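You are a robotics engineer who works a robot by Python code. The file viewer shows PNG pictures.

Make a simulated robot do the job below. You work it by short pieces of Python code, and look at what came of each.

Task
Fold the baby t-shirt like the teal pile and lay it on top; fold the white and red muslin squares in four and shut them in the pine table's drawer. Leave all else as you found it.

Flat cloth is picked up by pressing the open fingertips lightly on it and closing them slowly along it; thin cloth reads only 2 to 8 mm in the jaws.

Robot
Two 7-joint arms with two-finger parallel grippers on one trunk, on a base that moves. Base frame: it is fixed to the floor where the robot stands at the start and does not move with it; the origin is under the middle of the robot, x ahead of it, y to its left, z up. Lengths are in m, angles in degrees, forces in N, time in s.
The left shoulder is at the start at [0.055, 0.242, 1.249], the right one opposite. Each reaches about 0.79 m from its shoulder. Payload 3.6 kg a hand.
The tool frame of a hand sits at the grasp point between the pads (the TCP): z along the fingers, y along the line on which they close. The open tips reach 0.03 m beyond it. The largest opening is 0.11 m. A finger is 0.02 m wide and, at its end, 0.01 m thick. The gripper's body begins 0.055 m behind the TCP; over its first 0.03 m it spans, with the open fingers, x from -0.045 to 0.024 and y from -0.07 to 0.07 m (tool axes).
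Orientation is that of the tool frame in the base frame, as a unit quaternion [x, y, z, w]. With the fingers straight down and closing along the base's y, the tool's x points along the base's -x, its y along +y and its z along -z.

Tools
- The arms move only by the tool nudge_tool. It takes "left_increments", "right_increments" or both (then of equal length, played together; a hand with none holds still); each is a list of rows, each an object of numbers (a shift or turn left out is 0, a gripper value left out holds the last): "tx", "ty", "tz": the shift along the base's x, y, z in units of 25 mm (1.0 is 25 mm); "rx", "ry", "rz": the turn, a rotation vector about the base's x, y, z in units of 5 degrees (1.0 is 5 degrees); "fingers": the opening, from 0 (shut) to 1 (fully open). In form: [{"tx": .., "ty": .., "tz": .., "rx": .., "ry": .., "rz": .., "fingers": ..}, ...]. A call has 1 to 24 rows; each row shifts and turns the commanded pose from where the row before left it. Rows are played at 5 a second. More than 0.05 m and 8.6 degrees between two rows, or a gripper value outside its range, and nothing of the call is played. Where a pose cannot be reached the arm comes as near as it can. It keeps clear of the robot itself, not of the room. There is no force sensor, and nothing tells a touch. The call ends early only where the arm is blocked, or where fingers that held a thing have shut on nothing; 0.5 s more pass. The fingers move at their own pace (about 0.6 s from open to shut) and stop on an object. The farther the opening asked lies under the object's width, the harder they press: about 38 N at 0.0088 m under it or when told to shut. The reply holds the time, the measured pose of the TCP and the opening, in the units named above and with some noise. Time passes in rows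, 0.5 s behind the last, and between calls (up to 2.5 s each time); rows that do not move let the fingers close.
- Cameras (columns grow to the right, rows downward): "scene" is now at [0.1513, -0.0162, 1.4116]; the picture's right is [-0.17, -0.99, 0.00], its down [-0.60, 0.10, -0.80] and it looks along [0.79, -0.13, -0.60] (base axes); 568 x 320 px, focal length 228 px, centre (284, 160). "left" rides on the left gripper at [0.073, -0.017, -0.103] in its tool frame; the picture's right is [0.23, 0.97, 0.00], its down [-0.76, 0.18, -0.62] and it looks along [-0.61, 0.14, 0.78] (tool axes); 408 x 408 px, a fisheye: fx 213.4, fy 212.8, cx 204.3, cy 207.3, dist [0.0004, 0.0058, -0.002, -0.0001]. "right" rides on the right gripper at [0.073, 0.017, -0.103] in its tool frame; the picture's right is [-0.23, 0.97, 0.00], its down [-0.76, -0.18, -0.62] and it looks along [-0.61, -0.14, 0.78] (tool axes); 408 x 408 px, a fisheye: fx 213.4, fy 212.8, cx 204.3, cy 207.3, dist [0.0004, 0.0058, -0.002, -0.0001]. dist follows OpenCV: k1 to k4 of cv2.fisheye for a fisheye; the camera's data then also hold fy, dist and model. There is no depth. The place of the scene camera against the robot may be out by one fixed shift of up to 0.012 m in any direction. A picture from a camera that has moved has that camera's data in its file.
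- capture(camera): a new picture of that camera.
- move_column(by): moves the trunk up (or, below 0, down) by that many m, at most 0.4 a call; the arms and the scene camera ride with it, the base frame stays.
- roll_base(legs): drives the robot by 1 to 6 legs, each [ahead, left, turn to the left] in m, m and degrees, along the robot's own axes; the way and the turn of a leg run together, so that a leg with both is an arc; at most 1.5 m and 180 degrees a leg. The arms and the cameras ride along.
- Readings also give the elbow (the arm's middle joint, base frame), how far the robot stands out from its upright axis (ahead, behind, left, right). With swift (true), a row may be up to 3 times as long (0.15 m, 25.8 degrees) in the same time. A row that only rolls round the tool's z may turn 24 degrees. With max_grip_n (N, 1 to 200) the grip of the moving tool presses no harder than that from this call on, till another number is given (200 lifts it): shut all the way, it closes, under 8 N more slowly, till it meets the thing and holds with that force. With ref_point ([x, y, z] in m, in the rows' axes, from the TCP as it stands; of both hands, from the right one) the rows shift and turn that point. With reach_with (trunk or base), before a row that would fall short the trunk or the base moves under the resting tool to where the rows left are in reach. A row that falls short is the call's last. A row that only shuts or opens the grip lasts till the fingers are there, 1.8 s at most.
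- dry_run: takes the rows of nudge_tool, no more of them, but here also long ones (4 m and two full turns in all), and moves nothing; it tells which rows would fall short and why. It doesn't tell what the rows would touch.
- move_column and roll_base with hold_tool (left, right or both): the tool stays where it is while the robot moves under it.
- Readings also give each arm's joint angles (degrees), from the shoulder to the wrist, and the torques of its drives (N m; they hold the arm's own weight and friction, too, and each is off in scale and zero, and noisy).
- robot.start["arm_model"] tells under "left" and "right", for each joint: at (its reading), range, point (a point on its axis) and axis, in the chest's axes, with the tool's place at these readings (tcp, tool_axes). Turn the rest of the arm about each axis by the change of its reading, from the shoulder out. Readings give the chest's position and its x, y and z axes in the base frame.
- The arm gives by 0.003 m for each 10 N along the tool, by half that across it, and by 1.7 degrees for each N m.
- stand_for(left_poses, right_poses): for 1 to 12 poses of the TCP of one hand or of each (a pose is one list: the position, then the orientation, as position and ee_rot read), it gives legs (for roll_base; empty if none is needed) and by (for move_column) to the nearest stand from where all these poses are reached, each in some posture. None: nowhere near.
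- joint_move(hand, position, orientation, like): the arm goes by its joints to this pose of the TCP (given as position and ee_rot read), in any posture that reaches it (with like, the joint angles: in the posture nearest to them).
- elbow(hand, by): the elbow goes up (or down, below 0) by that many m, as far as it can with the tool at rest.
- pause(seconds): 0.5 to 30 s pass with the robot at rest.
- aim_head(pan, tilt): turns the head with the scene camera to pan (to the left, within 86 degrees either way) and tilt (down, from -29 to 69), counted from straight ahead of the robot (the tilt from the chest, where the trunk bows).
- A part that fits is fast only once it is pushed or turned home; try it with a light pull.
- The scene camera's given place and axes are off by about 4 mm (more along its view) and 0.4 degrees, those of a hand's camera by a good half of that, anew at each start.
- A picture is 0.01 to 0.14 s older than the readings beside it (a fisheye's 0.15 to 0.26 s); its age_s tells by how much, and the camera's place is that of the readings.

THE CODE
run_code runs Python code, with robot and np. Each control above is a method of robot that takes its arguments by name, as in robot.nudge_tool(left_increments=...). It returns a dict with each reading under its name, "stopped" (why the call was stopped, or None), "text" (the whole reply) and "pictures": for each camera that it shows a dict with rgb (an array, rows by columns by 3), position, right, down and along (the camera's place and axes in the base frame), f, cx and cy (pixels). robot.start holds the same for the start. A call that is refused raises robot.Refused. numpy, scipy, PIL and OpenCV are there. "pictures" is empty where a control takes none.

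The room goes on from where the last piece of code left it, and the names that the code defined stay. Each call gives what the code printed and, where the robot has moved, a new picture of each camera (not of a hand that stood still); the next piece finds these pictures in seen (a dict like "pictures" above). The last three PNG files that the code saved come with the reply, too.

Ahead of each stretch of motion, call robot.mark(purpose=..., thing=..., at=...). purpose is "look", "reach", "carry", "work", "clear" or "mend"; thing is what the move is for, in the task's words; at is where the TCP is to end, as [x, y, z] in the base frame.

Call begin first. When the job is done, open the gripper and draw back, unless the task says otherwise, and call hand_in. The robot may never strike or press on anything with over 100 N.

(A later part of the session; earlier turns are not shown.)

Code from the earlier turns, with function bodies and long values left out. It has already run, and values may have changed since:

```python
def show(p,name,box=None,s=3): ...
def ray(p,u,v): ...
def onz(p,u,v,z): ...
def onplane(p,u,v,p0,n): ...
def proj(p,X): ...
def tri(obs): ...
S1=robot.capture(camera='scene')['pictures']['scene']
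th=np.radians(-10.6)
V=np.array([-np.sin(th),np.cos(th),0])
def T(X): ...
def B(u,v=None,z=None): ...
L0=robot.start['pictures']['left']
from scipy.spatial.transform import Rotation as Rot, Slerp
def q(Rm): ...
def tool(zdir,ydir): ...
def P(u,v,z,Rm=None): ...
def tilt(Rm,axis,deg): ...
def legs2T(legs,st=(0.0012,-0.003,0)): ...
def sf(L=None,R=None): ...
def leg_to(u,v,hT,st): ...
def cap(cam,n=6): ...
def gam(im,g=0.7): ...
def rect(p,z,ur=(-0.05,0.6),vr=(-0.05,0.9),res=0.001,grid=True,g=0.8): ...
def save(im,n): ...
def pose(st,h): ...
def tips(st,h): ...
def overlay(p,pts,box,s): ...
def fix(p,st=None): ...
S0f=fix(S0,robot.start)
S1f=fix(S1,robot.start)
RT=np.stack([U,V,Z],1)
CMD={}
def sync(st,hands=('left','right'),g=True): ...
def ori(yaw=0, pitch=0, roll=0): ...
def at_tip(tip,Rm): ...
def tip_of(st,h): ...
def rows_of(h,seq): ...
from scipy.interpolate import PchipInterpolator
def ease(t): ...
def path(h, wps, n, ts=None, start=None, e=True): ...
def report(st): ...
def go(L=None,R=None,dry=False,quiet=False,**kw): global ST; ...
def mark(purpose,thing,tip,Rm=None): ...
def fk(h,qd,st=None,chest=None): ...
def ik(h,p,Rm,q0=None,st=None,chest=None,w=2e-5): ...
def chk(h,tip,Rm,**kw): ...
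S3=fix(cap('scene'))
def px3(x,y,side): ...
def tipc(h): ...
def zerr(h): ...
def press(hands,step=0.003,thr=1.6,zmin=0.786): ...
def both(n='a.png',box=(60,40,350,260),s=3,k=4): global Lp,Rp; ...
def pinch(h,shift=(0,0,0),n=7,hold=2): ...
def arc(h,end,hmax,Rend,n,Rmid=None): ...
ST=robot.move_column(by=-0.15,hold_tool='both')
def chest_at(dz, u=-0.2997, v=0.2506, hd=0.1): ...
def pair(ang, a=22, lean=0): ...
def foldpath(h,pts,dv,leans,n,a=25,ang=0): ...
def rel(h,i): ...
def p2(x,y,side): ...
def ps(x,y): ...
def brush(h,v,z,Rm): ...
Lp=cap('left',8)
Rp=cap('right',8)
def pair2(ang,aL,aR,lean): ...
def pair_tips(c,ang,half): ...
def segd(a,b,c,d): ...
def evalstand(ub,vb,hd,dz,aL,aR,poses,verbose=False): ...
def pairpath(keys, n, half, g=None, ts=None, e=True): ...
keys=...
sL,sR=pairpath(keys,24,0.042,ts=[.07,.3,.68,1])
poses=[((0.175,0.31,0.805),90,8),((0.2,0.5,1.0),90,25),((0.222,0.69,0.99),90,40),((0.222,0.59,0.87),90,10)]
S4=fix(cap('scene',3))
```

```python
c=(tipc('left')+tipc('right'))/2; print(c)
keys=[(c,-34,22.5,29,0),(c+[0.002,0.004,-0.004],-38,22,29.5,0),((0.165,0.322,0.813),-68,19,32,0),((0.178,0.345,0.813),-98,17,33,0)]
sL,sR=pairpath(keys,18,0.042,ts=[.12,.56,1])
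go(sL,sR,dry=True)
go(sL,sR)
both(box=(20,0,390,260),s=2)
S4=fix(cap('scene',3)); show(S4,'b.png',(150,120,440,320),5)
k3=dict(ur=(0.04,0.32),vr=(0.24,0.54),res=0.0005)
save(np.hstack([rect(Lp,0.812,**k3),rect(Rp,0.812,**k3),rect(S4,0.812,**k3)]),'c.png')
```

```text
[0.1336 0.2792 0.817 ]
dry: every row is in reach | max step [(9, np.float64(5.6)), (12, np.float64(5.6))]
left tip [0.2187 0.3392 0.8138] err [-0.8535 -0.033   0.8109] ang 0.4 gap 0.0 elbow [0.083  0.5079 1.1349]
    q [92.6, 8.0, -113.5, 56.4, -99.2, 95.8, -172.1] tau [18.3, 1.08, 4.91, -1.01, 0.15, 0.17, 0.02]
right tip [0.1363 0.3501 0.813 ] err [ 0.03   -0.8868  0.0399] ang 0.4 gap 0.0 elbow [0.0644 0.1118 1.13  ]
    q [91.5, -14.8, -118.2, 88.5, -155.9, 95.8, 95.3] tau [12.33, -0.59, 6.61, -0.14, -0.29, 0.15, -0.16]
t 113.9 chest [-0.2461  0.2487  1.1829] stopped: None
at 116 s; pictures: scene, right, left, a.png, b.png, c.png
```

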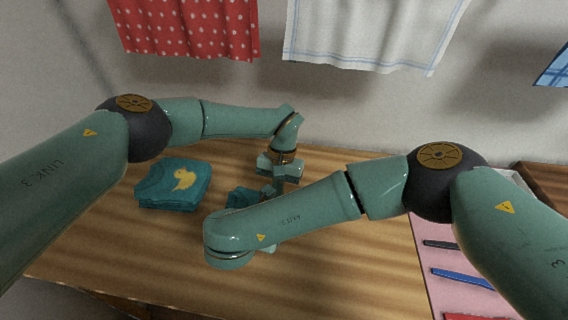

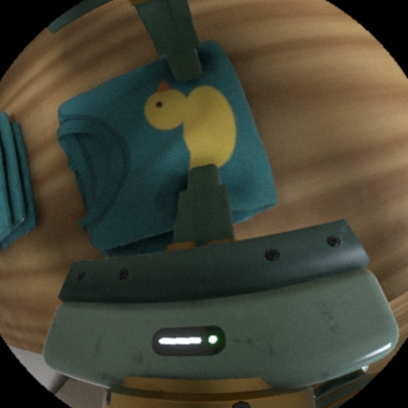

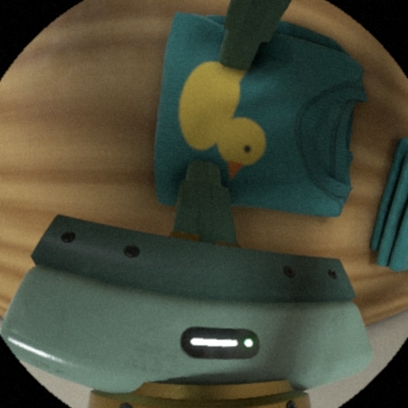

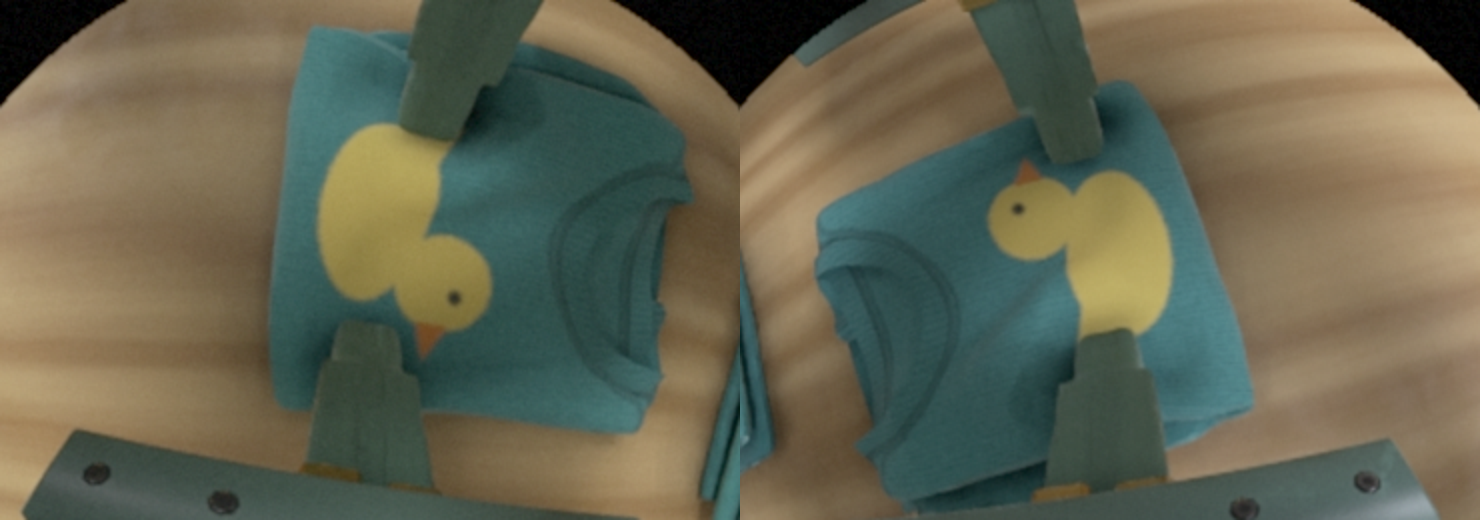

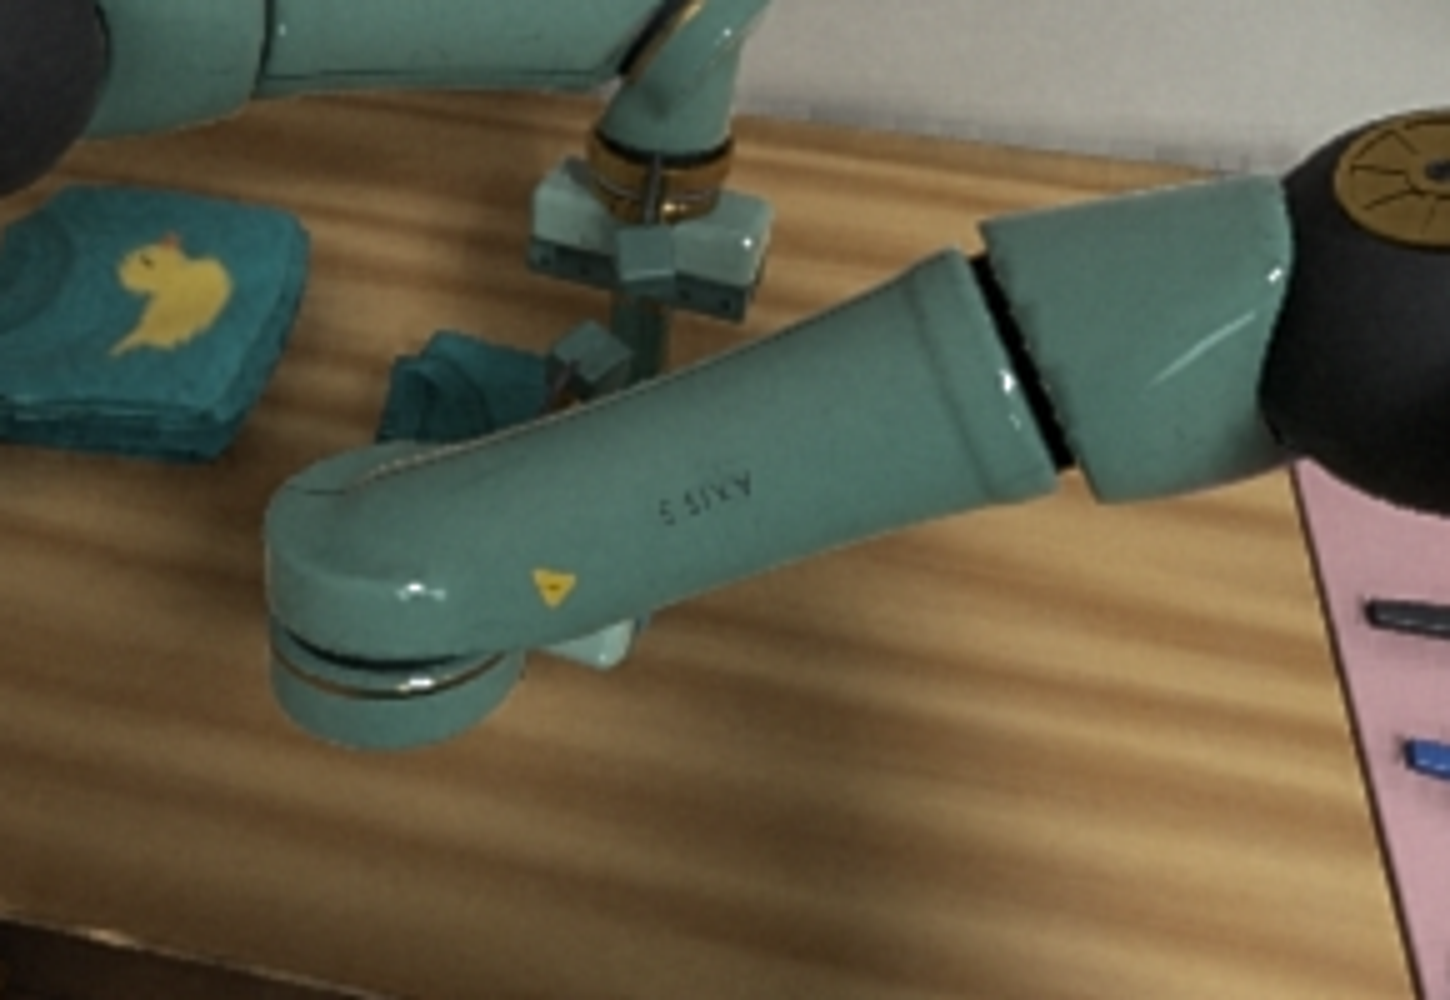

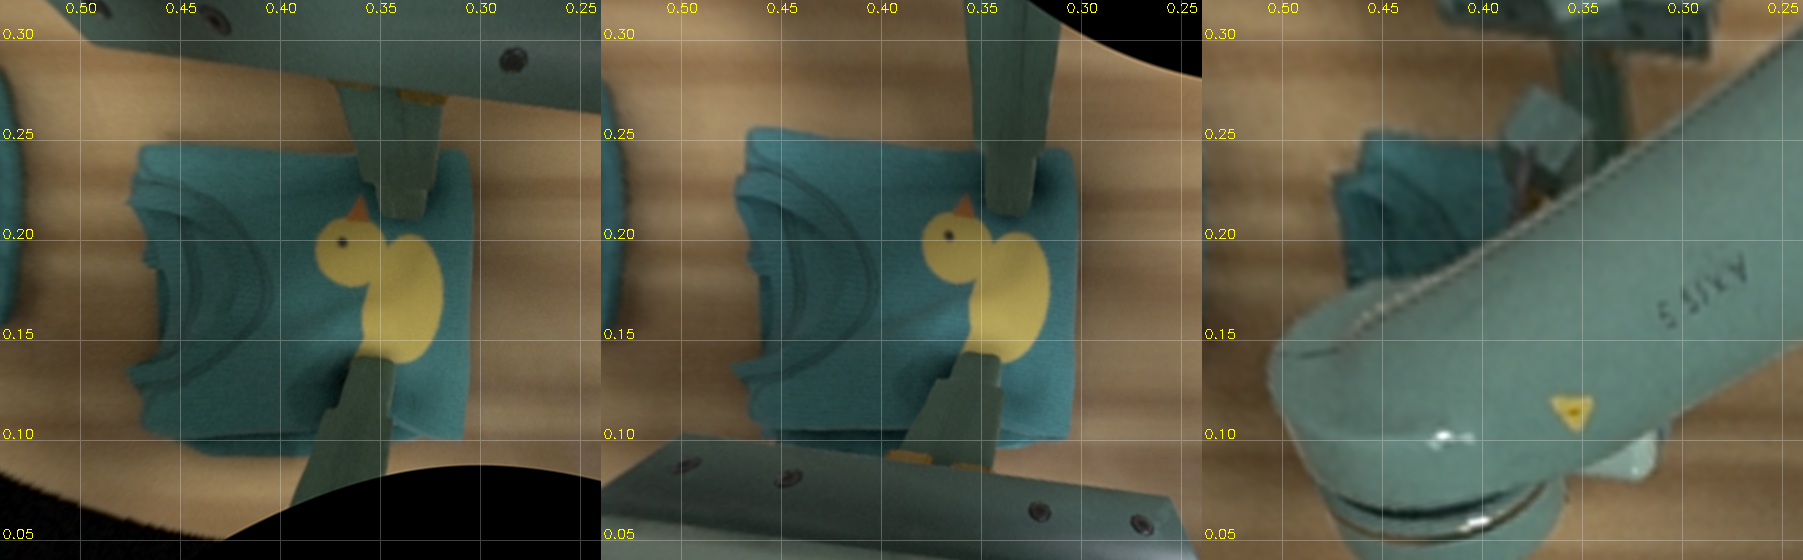

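```python
X,e=tri([(L0,1160/3,980/3),(S1f,693/3,430/3)]); print('iron',T(X),e)
X,e=tri([(L0,1093/3,737/3),(S1f,712/3,583/3)]); print('mat',T(X),e)
for vv in (0.8,0.9,1.0): print('tap?',T(onplane(S1f,490/3,315/3,B(0,vv,0),V)))
show(S1,'a.png',(120,90,300,210),8)
def base_of(st):
    x,y,h=st['robot x, y, heading']; p=T([x,y,0]); return p[0],p[1],h-np.degrees(th)
def to_now(tip,Rm,stand):
    # the pose which becomes (tip,Rm) when the base has rolled to stand
    u0,v0,h0=base_of(ST); u1,v1,h1=stand; Rz=Rot.from_rotvec([0,0,np.radians(h0-h1)]).as_matrix()
    return Rz@(np.array(tip)-[u1,v1,0])+[u0,v0,0],Rz@Rm
STAND=(-0.27,0.24,38)
RL,RR=pair2(90,27,15,9); tl,tr=pair_tips((0.172,0.325,0.875),90,0.052)
tl2,RL2=to_now(tl,RL,STAND); tr2,RR2=to_now(tr,RR,STAND); print(tl2,tr2)
G=0.046/.11
sL=path('left',[((0.222,0.339,0.86),ori(0,-15),None),((0.20,0.35,0.90),ori(45,-12),G),((0.13,0.24,0.90),ori(100,-20),G),(tl2,RL2,G)],24,ts=[.12,.38,.72,1])
sR=path('right',[((0.133,0.345,0.86),ori(-182,-32),None),((0.10,0.19,0.90),ori(-135,-25),G),((0.12,0.05,0.90),ori(-80,-18),G),(tr2,RR2,G)],24,ts=[.12,.38,.72,1])
def camgap(sL,sR):
    return np.round([np.linalg.norm(a[0]+RT.T@a[1]@[0.073,-0.017,-0.103]-b[0]-RT.T@b[1]@[0.073,0.017,-0.103]) for a,b in zip(sL,sR)],2)
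print(camgap(sL,sR))
go(sL,sR,dry=True)
```

```text
iron [-0.4822  0.6772  0.9508] [0.9844360052119555, 0.5430181164155203]
mat [-0.5544  0.5567  0.8252] [0.4552032771342751, 0.20885999627304563]
tap? [-0.6304  0.8     1.1093]
tap? [-0.6034  0.9     1.07  ]
tap? [-0.5764  1.      1.0308]
[0.0603 0.078  0.875 ] [0.1423 0.0142 0.875 ]
[0.06 0.06 0.06 0.06 0.06 0.06 0.07 0.1  0.12 0.14 0.15 0.16 0.16 0.16 0.15 0.14 0.13 0.12 0.11 0.09 0.08 0.07 0.07 0.06]
dry: every row is in reach | max step [(28, np.float64(9.1)), (41, np.float64(9.5))]
at 117 s; pictures: scene, a.png
```

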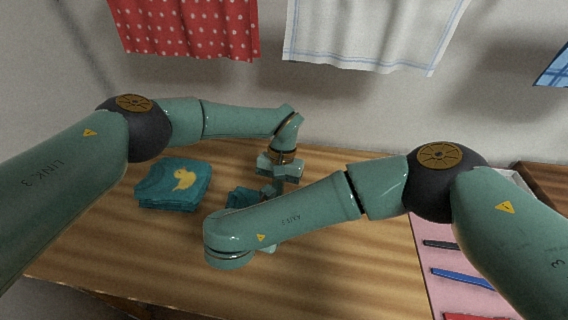

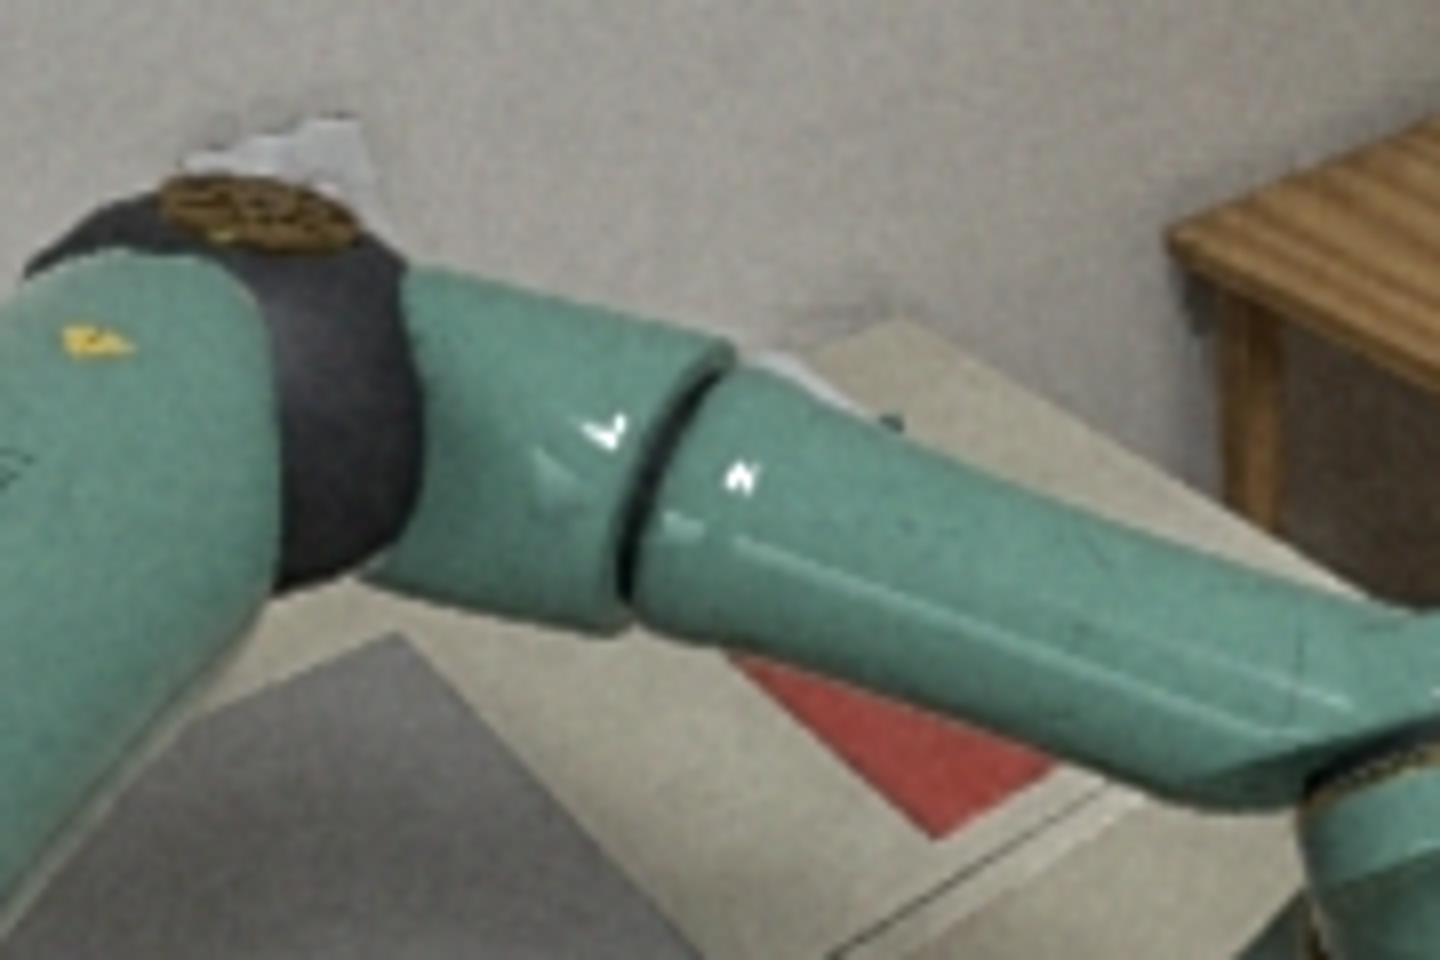

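```python
sL=path('left',[((0.222,0.339,0.86),ori(0,-15),None),((0.20,0.35,0.90),ori(45,-12),G),((0.13,0.24,0.90),ori(100,-20),G),(tl2,RL2,G)],24,ts=[.13,.38,.69,1])
sR=path('right',[((0.133,0.345,0.86),ori(-182,-32),None),((0.10,0.19,0.90),ori(-140,-25),G),((0.12,0.05,0.90),ori(-86,-18),G),(tr2,RR2,G)],24,ts=[.13,.39,.69,1])
print(camgap(sL,sR))
go(sL,sR,dry=True)
mark("reach","the folded baby t-shirt's fold end",tl,RL)
go(sL,sR)
S5=fix(cap('scene',4)); show(S5,'b.png',(100,120,440,320),4)
```

```text
[0.06 0.06 0.06 0.06 0.06 0.06 0.07 0.09 0.12 0.14 0.15 0.16 0.16 0.16 0.15 0.14 0.12 0.11 0.1  0.09 0.08 0.07 0.07 0.06]
dry: every row is in reach | max step [(29, np.float64(9.9)), (42, np.float64(10.0))]
Traceback (most recent call last):
  File "code55", line 7, in <module>
    go(sL,sR)
    ~~^^^^^^^
  File "code13", line 70, in go
    ST=robot.nudge_tool(**a,**kw)
Refused: row 8 steps farther than a row can; nothing moved
at 117 s; pictures: scene
```

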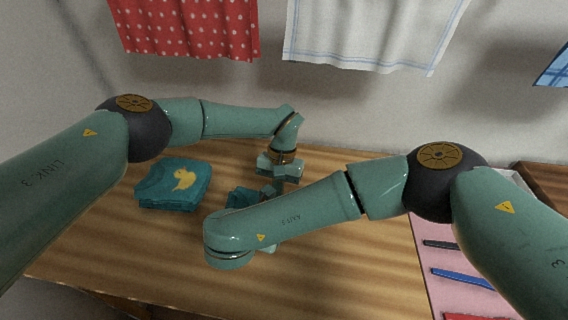

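```python
sL=path('left',[((0.222,0.339,0.86),ori(0,-15),None),((0.20,0.35,0.90),ori(45,-12),G),((0.13,0.24,0.90),ori(100,-20),G),(tl2,RL2,G)],24,ts=[.14,.40,.70,1],e=False)
sR=path('right',[((0.133,0.345,0.86),ori(-182,-32),None),((0.10,0.19,0.90),ori(-138,-25),G),((0.12,0.05,0.90),ori(-86,-18),G),(tr2,RR2,G)],24,ts=[.14,.40,.70,1],e=False)
go(sL,sR,dry=True)
go(sL,sR)
S5=fix(cap('scene',4)); show(S5,'b.png',(100,120,440,320),4)
```

```text
dry: every row is in reach | max step [(30, np.float64(7.7)), (34, np.float64(7.3))]
left tip [0.0596 0.078  0.8756] err [-0.74    0.0042  0.4989] ang 0.4 gap 0.0461 elbow [0.0621 0.3758 1.147 ]
    q [93.5, -16.5, -107.4, 99.1, -155.5, 95.9, 54.7] tau [11.12, 0.29, 6.33, 0.36, -0.49, -0.16, 0.0]
right tip [0.1422 0.0127 0.8756] err [-0.06   -1.5571  0.579 ] ang 0.4 gap 0.0458 elbow [-0.0215 -0.2278  1.213 ]
    q [112.1, 53.0, -126.0, 105.8, -88.1, 66.6, -120.6] tau [12.4, -1.06, 6.84, -0.84, 0.3, 0.12, -0.16]
t 123.3 chest [-0.2461  0.2484  1.1842] stopped: None
at 123 s; pictures: scene, right, left, b.png
```

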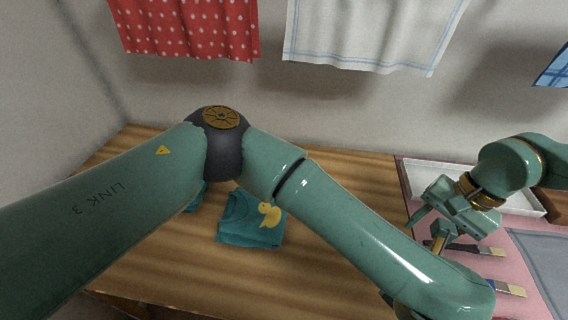

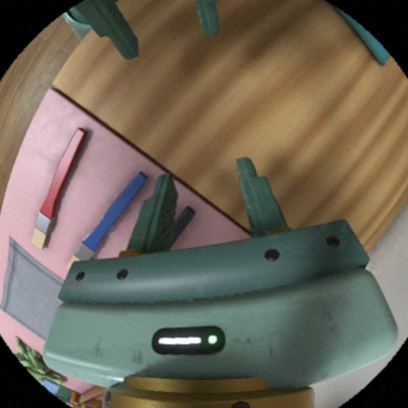

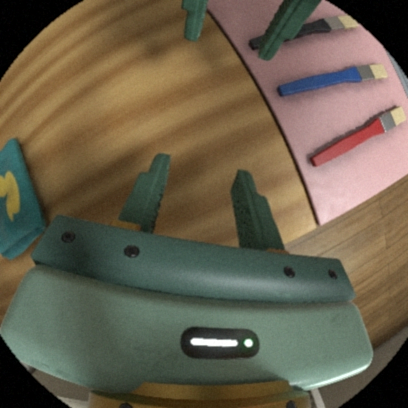

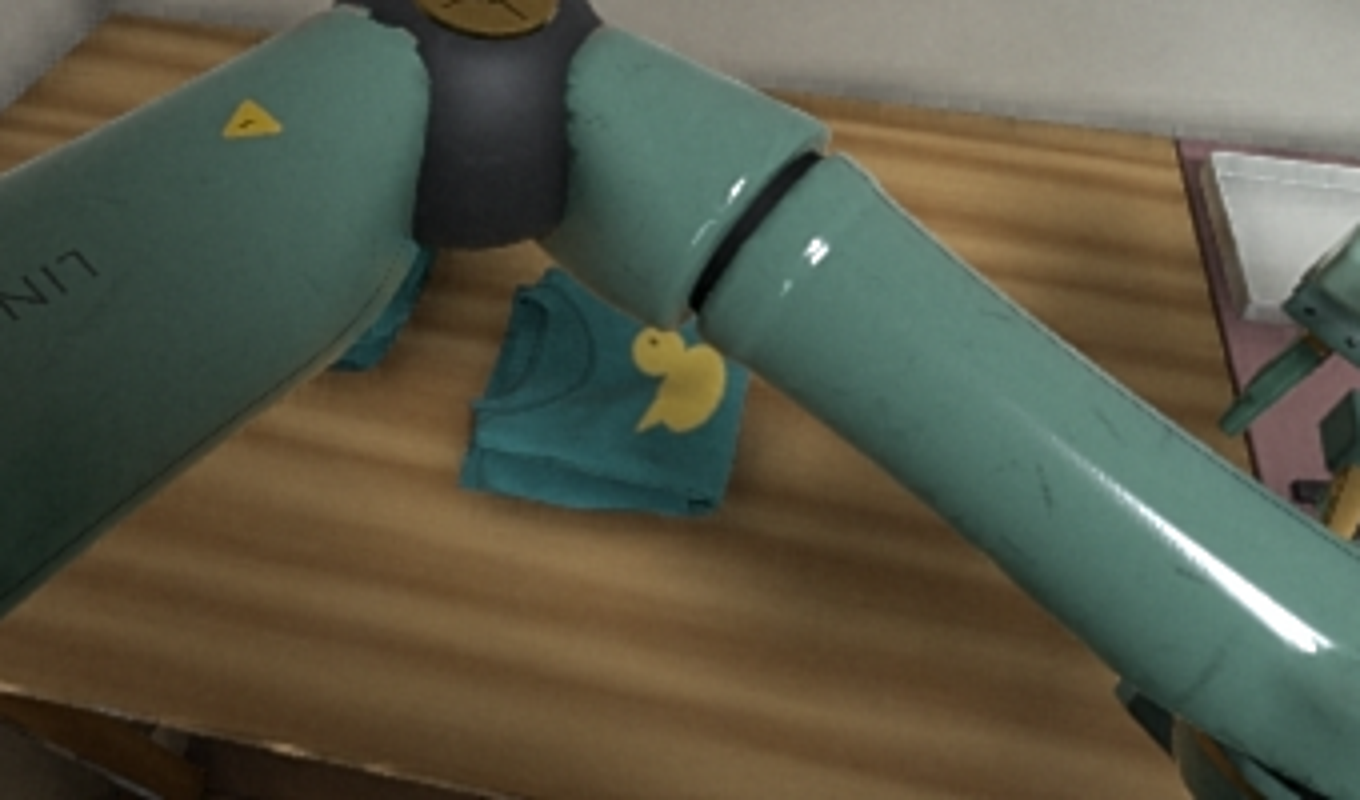

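```python
def roll(stand,**kw):
    global ST
    old={h:(T(ST[h+'_position']),pose(ST,h)[1]) for h in CMD}
    lg=leg_to(*stand,ST); ST=robot.roll_base(legs=[lg],**kw); sync(ST,g=False)
    print(np.round(lg,3),'->',np.round(base_of(ST),3),ST['stopped'],ST['stands out'])
    extra=[l for l in ST['text'].split('\n') if ':' not in l or 'short' in l or 'bump' in l]
    if extra: print(extra)
roll((-0.275,0.245,38)); report(ST)
both(box=(20,0,390,260),s=2)
S4=fix(cap('scene',3))
save(np.hstack([rect(Lp,0.812,**k3),rect(Rp,0.812,**k3),rect(S4,0.812,**k3)]),'c.png')
```

```text
[ 0.022 -0.014 37.9  ] -> [-0.278  0.245 37.3  ] None [0.52, 0.31, 0.31, 0.55]
left tip [0.1138 0.3249 0.8755] err [0. 0. 0.] ang 0.0 gap 0.0461 elbow [-0.0638  0.5639  1.1471]
    q [93.5, -16.5, -107.3, 99.1, -155.5, 95.9, 54.7] tau [12.19, -0.21, 6.41, 0.43, -0.53, -0.04, -0.03]
right tip [0.2188 0.3236 0.8761] err [0. 0. 0.] ang 0.0 gap 0.0458 elbow [0.2343 0.0316 1.2129]
    q [112.3, 53.2, -126.0, 106.2, -88.5, 66.3, -120.2] tau [12.38, -0.8, 6.98, -0.6, 0.33, 0.02, -0.18]
t 125.6 chest [-0.2324  0.2756  1.184 ] stopped: None
at 126 s; pictures: scene, right, left, a.png, c.png
```

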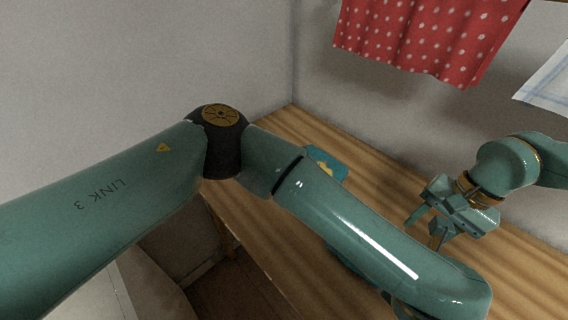

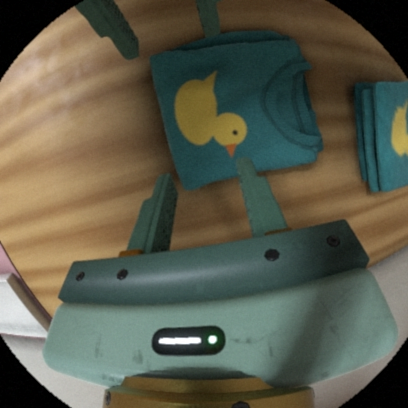

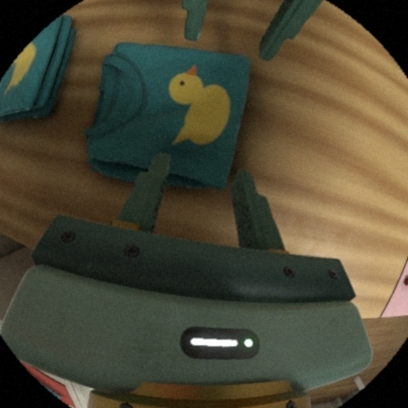

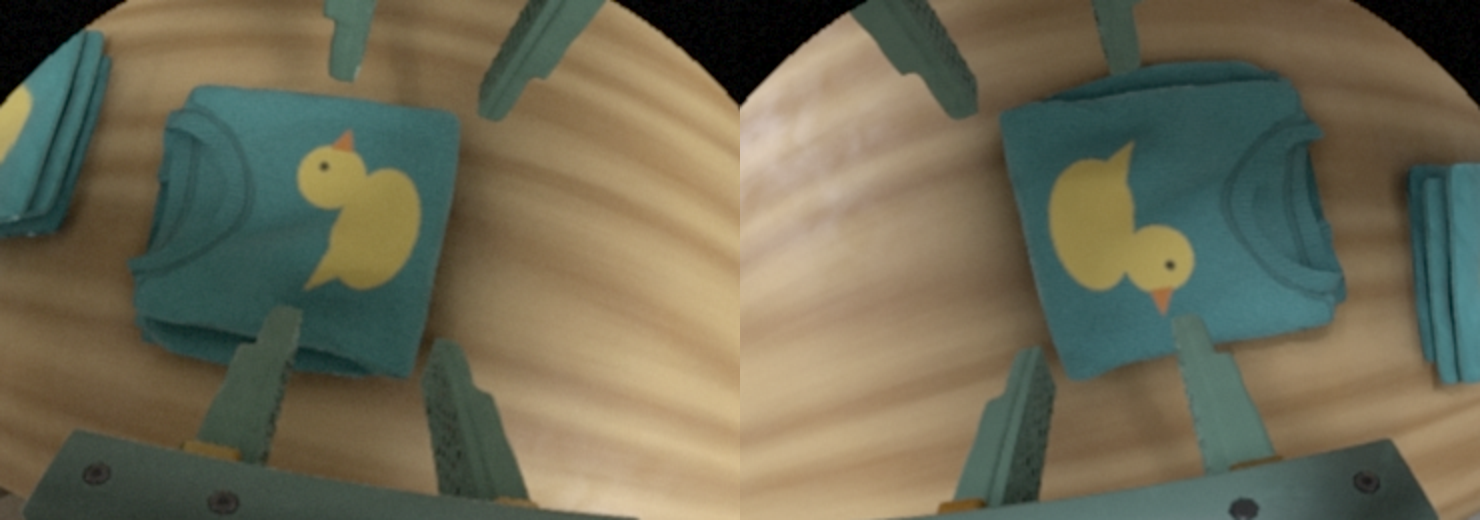

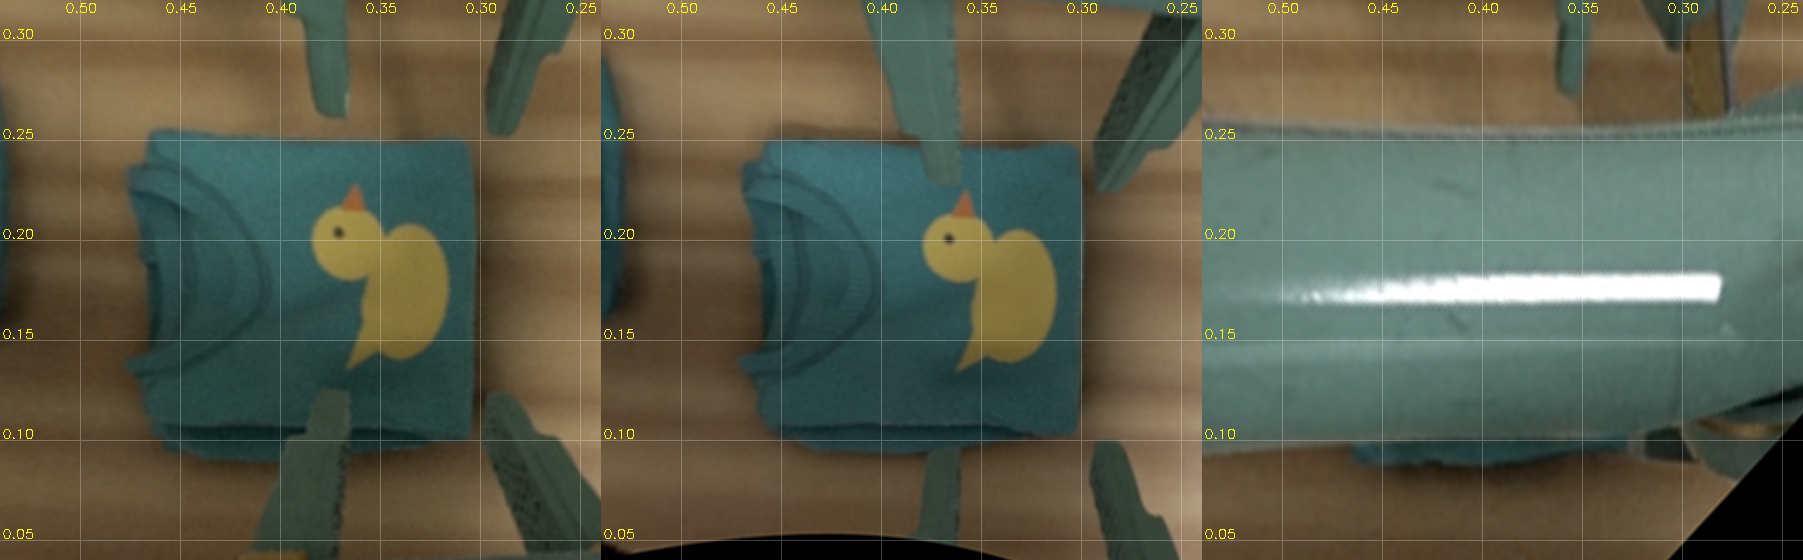

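```python
RL,RR=pair2(90,27,15,9)
go(path('left',[((0.124,0.3235,0.84),RL,None),((0.126,0.3235,0.808),RL,None)],8),path('right',[((0.226,0.3225,0.84),RR,None),((0.227,0.3225,0.8065),RR,None)],8),quiet=True)
print(zerr('left'),zerr('right'))
hs=[h for h in ('left','right') if zerr(h)<1.8]
if hs: press(hs,step=0.002,thr=1.8,zmin=0.799)
both('b.png',box=(60,10,350,260))
go(pinch('left',(0,0.011,0),n=9),pinch('right',(0,0.011,0),n=9))
both(box=(60,10,350,260))
```

```text
0.4988973399483454 -0.22101029516308213
[('left', np.float64(0.806), np.float64(2.3), [10.0, -1.29, 4.8, 0.79]), ('right', np.float64(0.8045), np.float64(0.4), [12.14, -0.41, 6.23, -0.93])]
[('right', np.float64(0.8025), np.float64(2.1), [9.8, -0.39, 4.69, -0.49])]
left tip [0.1261 0.3328 0.8087] err [-0.1218 -1.6599  2.5989] ang 0.4 gap 0.008 elbow [-0.0708  0.5575  1.102 ]
    q [85.1, -16.8, -113.5, 90.8, -159.8, 88.5, 56.2] tau [8.82, 0.14, 3.45, 0.55, 0.66, 0.31, 0.01]
right tip [0.2269 0.3325 0.8058] err [-0.1879 -1.0199  3.279 ] ang 0.3 gap 0.0083 elbow [0.2407 0.0613 1.174 ]
    q [101.0, 47.9, -125.0, 96.9, -88.3, 59.3, -122.3] tau [11.53, -1.07, 5.15, -1.12, 0.02, -0.1, -0.16]
t 132.5 chest [-0.2334  0.2752  1.184 ] stopped: None
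at 134 s; pictures: scene, right, left, b.png, a.png
```

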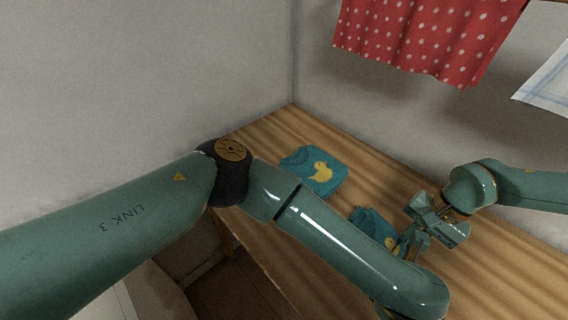

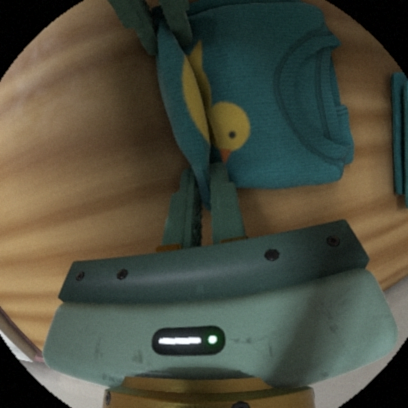

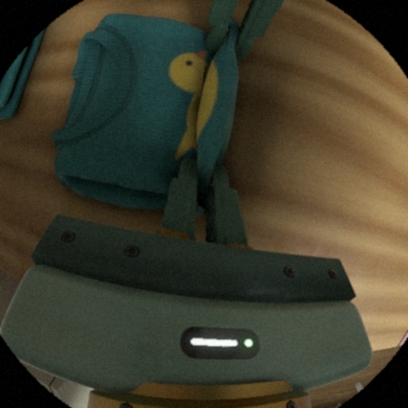

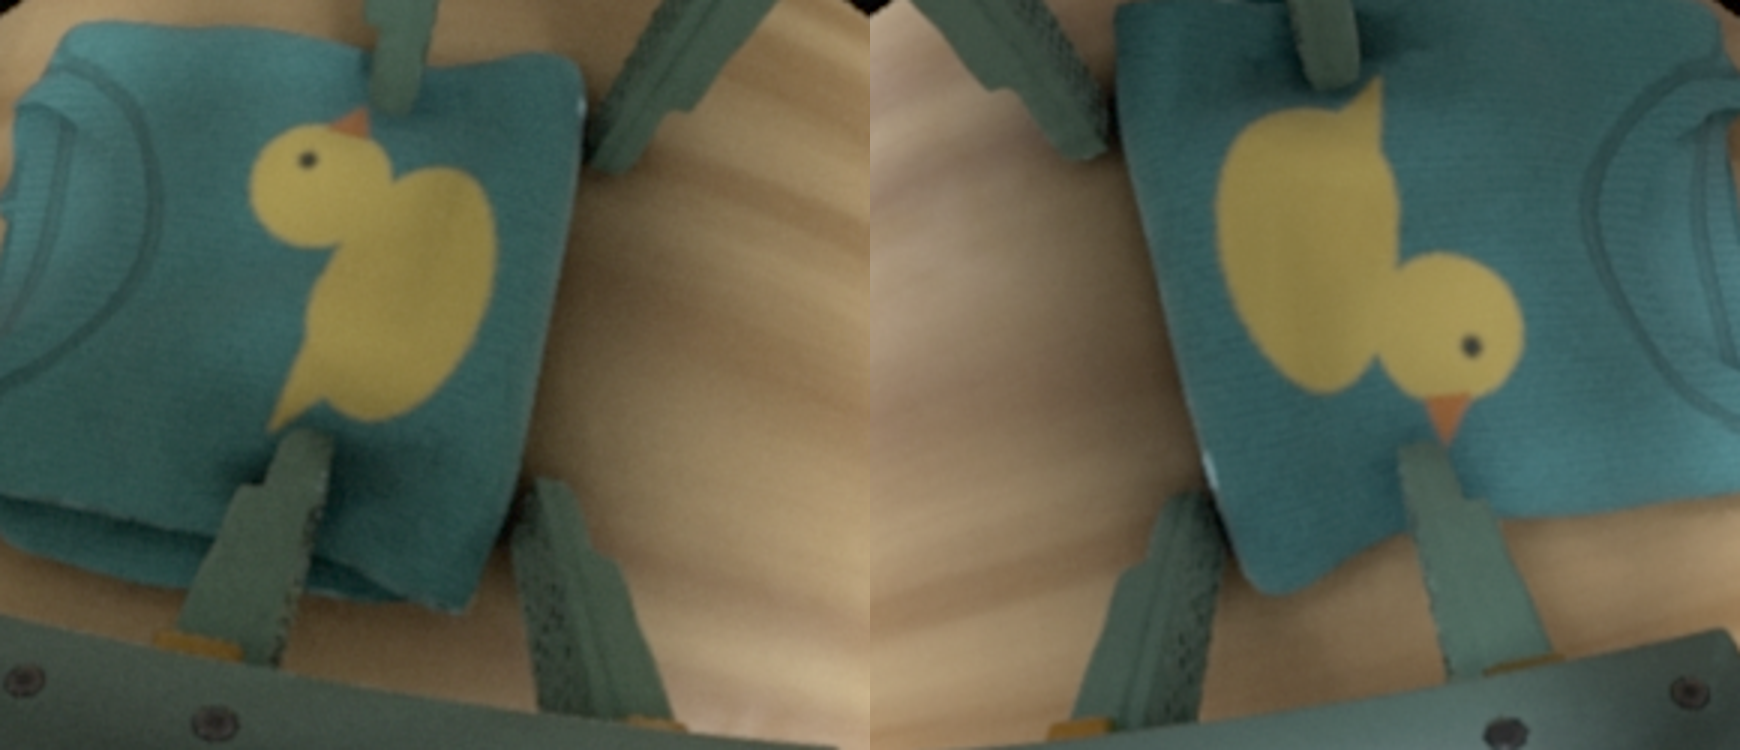

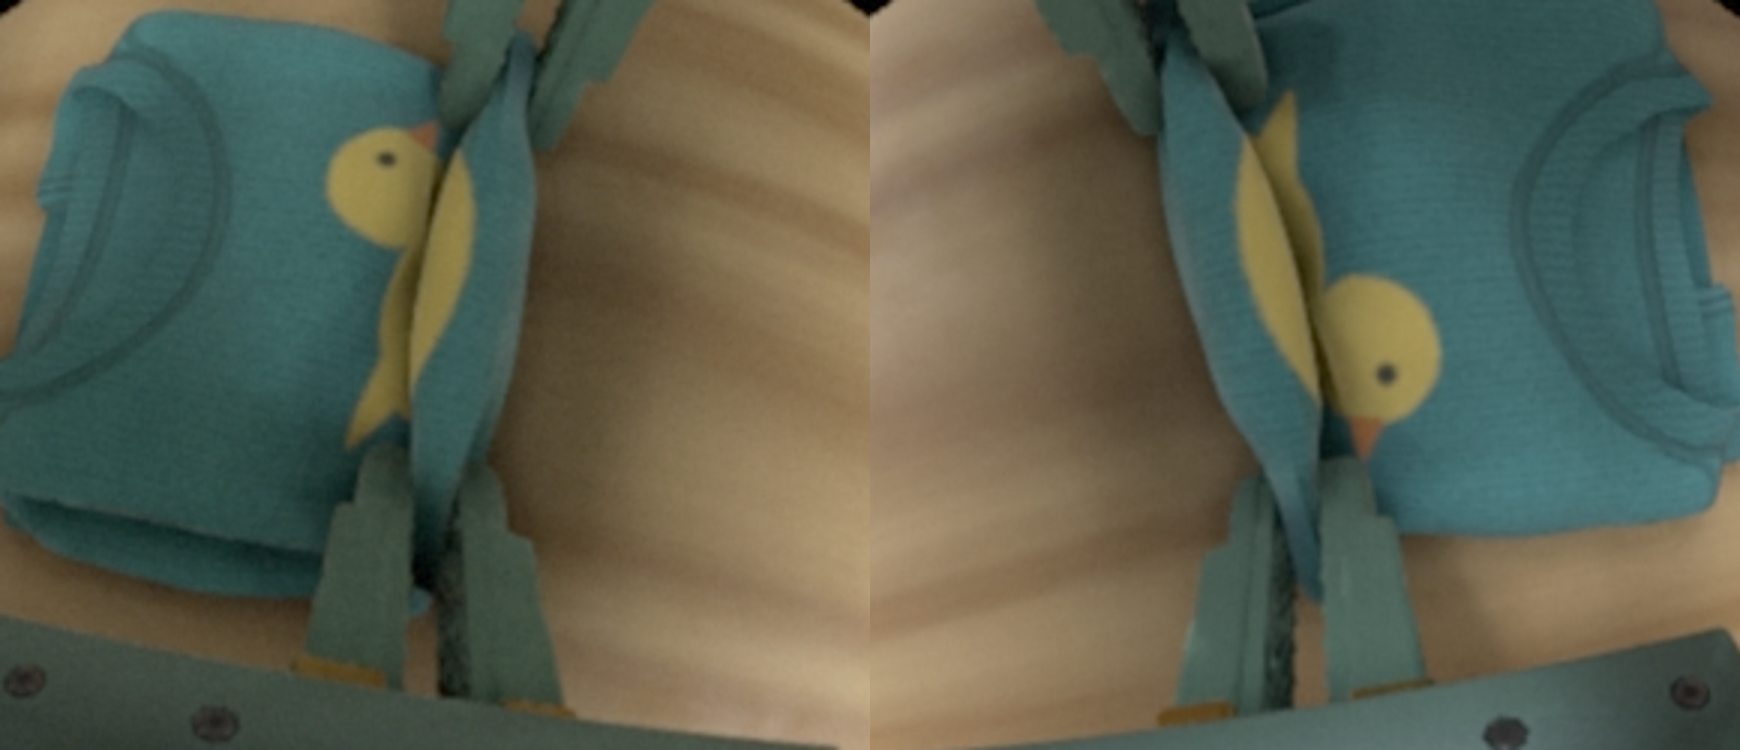

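```python
S6=fix(cap('scene',5))
k4=dict(ur=(0.08,0.36),vr=(0.48,0.78),res=0.0005)
save(np.hstack([rect(S6,0.85,**k4),rect(S3,0.85,**k4),rect(S0f,0.85,**k4)]),'c.png')
save(np.hstack([rect(Lp,0.815,**k3),rect(Rp,0.815,**k3)]),'b.png')
show(S6,'a.png',(260,130,370,210),12)
```

```text
at 137 s; pictures: c.png, b.png, a.png
```

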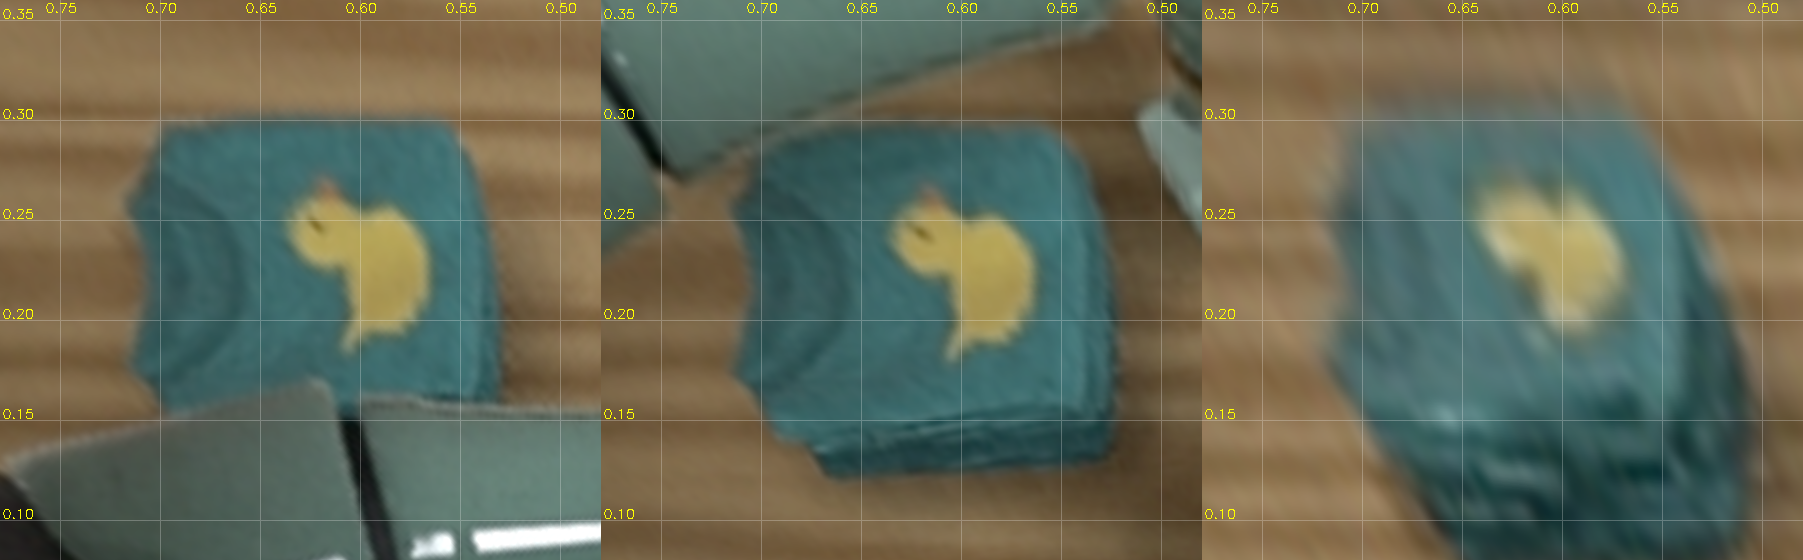

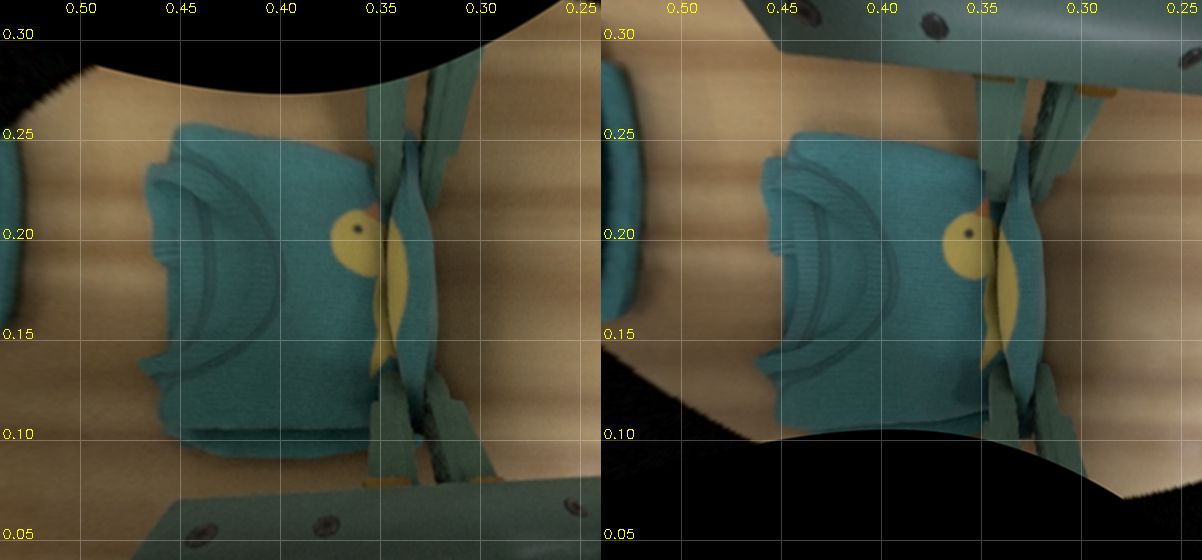

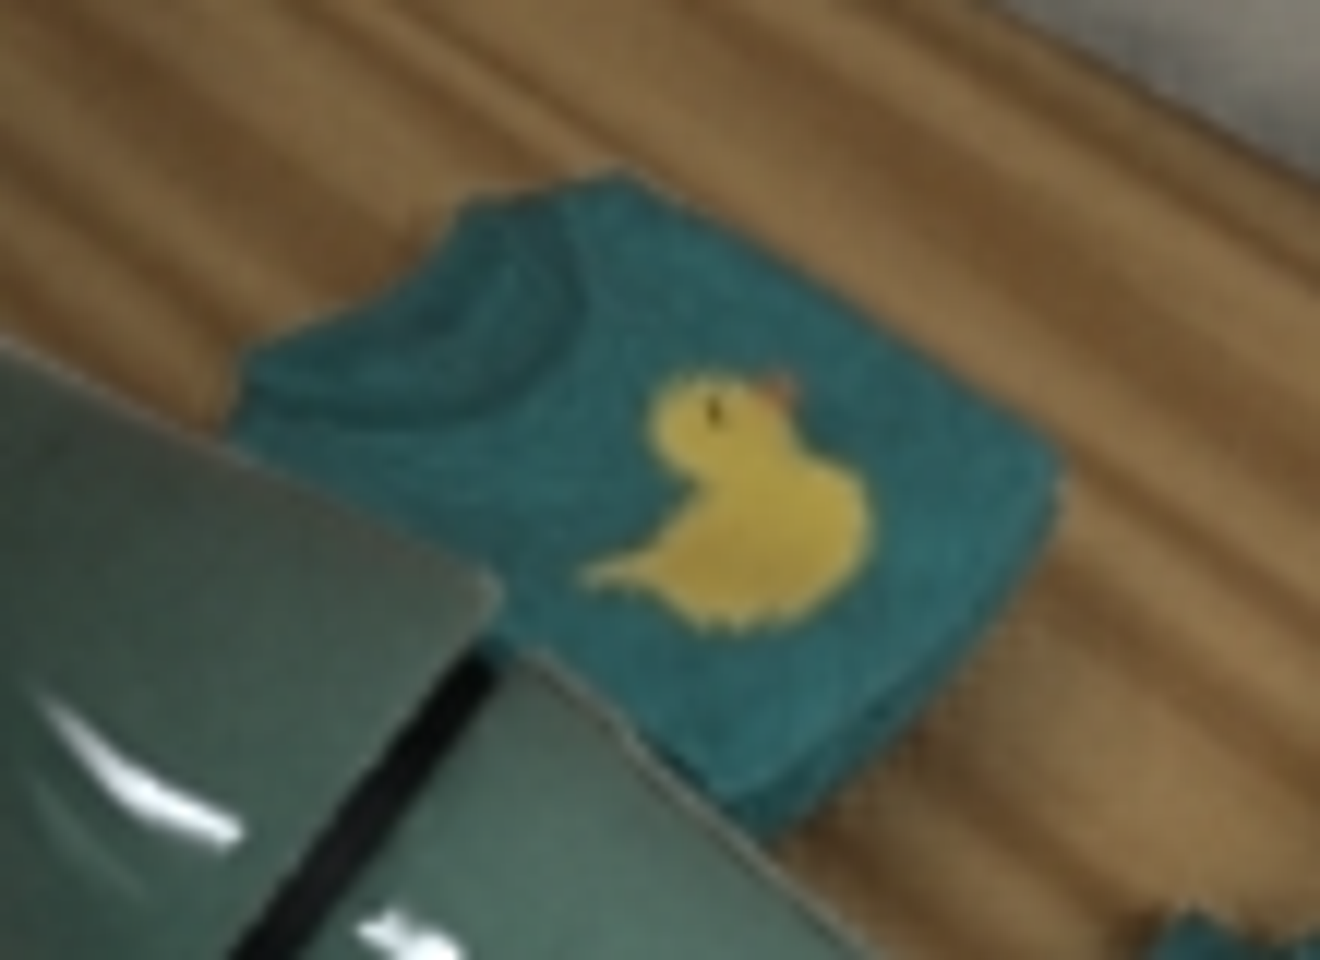

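```python
c0=(tipc('left')+tipc('right'))/2; half=np.linalg.norm((tipc('left')-tipc('right'))[:2])/2; print(c0,half)
keysA=[(c0,90,27,15,9),((0.177,0.36,0.87),90,29,13,20),((0.183,0.42,0.955),90,33,9,42),((0.20,0.52,1.0),90,35,7,56),((0.224,0.675,1.0),90,35,7,58)]
keysB=[((0.224,0.675,1.0),90,35,7,58),((0.224,0.68,0.972),90,35,7,58),((0.224,0.64,0.922),90,34,8,48),((0.224,0.586,0.872),90,32,10,35)]
def preview(sL,sR,every=3):
    ql=np.array(ST['left_joint angles']); qr=np.array(ST['right_joint angles'])
    for i in range(len(sL or sR)):
        s=''
        if sL:
            ql,el=ik('left',sL[i][0],sL[i][1],q0=ql); pl=fk('left',ql)[2]; s+='L e%d elb %s wr %s q %s '%(el*1000,np.round(pl[3],2),np.round(pl[5],2),np.round(ql).astype(int))
        if sR:
            qr,er=ik('right',sR[i][0],sR[i][1],q0=qr); pr=fk('right',qr)[2]; s+='R e%d elb %s wr %s q %s'%(er*1000,np.round(pr[3],2),np.round(pr[5],2),np.round(qr).astype(int))
        if i%every==every-1 or i==len(sL or sR)-1: print(i,s)
sL,sR=pairpath(keysA,22,half)
preview(sL,sR); go(sL,sR,dry=True)
tL,tR=pairpath(keysA+keysB[1:],24,half); go(tL,tR,dry=True); preview(tL,tR,every=24)
```

```text
[0.1765 0.334  0.8043] 0.050502475186865854
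2 L e0 elb [-0.06  0.55  1.14] wr [0.02 0.3  1.03] q [  92  -18 -113   94 -158   95   54] R e0 elb [0.24 0.04 1.19] wr [0.28 0.29 1.05] q [ 104   52 -123  101  -88   57 -122]
5 L e0 elb [-0.06  0.55  1.18] wr [0.02 0.29 1.07] q [ 100  -20 -112   97 -158  105   48] R e0 elb [0.23 0.02 1.2 ] wr [0.27 0.28 1.09] q [ 107   57 -118  107  -87   53 -120]
8 L e3 elb [-0.06  0.54  1.22] wr [0.01 0.3  1.09] q [ 109  -20 -112  100 -161  115   38] R e0 elb [ 0.23 -0.    1.19] wr [0.27 0.27 1.11] q [ 106   60 -113  111  -84   43 -119]
11 L e0 elb [-0.07  0.55  1.27] wr [0.02 0.33 1.1 ] q [ 118  -18 -118  104 -161  116   33] R e0 elb [0.23 0.02 1.19] wr [0.27 0.3  1.12] q [ 103   56 -106  107  -80   31 -117]
14 L e0 elb [-0.09  0.59  1.29] wr [0.03 0.4  1.1 ] q [ 122  -11 -125  106 -161  107   35] R e0 elb [0.24 0.09 1.18] wr [0.28 0.37 1.12] q [  99   44 -101   94  -75   28 -119]
17 L e0 elb [-0.11  0.62  1.29] wr [0.04 0.47 1.1 ] q [ 124   -4 -132  105 -161   97   37] R e0 elb [0.24 0.15 1.16] wr [0.29 0.43 1.12] q [  95   32  -97   79  -72   31 -126]
20 L e0 elb [-0.12  0.64  1.3 ] wr [0.05 0.51 1.1 ] q [ 124    0 -136  103 -161   89   38] R e0 elb [0.22 0.2  1.15] wr [0.3  0.48 1.12] q [  93   22  -93   64  -69   35 -133]
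21 L e0 elb [-0.12  0.64  1.3 ] wr [0.05 0.52 1.1 ] q [ 124    1 -136  102 -161   88   38] R e0 elb [0.22 0.22 1.15] wr [0.3  0.49 1.12] q [  93   20  -92   61  -68   36 -135]
dry: every row is in reach | max step [(28, np.float64(4.8)), (28, np.float64(4.8))]
dry: every row is in reach | max step [(43, np.float64(5.5)), (43, np.float64(5.5))]
23 L e0 elb [-0.1   0.64  1.21] wr [0.06 0.48 1.02] q [ 108   -3 -131   95 -155   78   51] R e0 elb [0.22 0.2  1.14] wr [0.31 0.46 1.05] q [  92   22 -105   61  -73   50 -135]
at 137 s; pictures: scene
```

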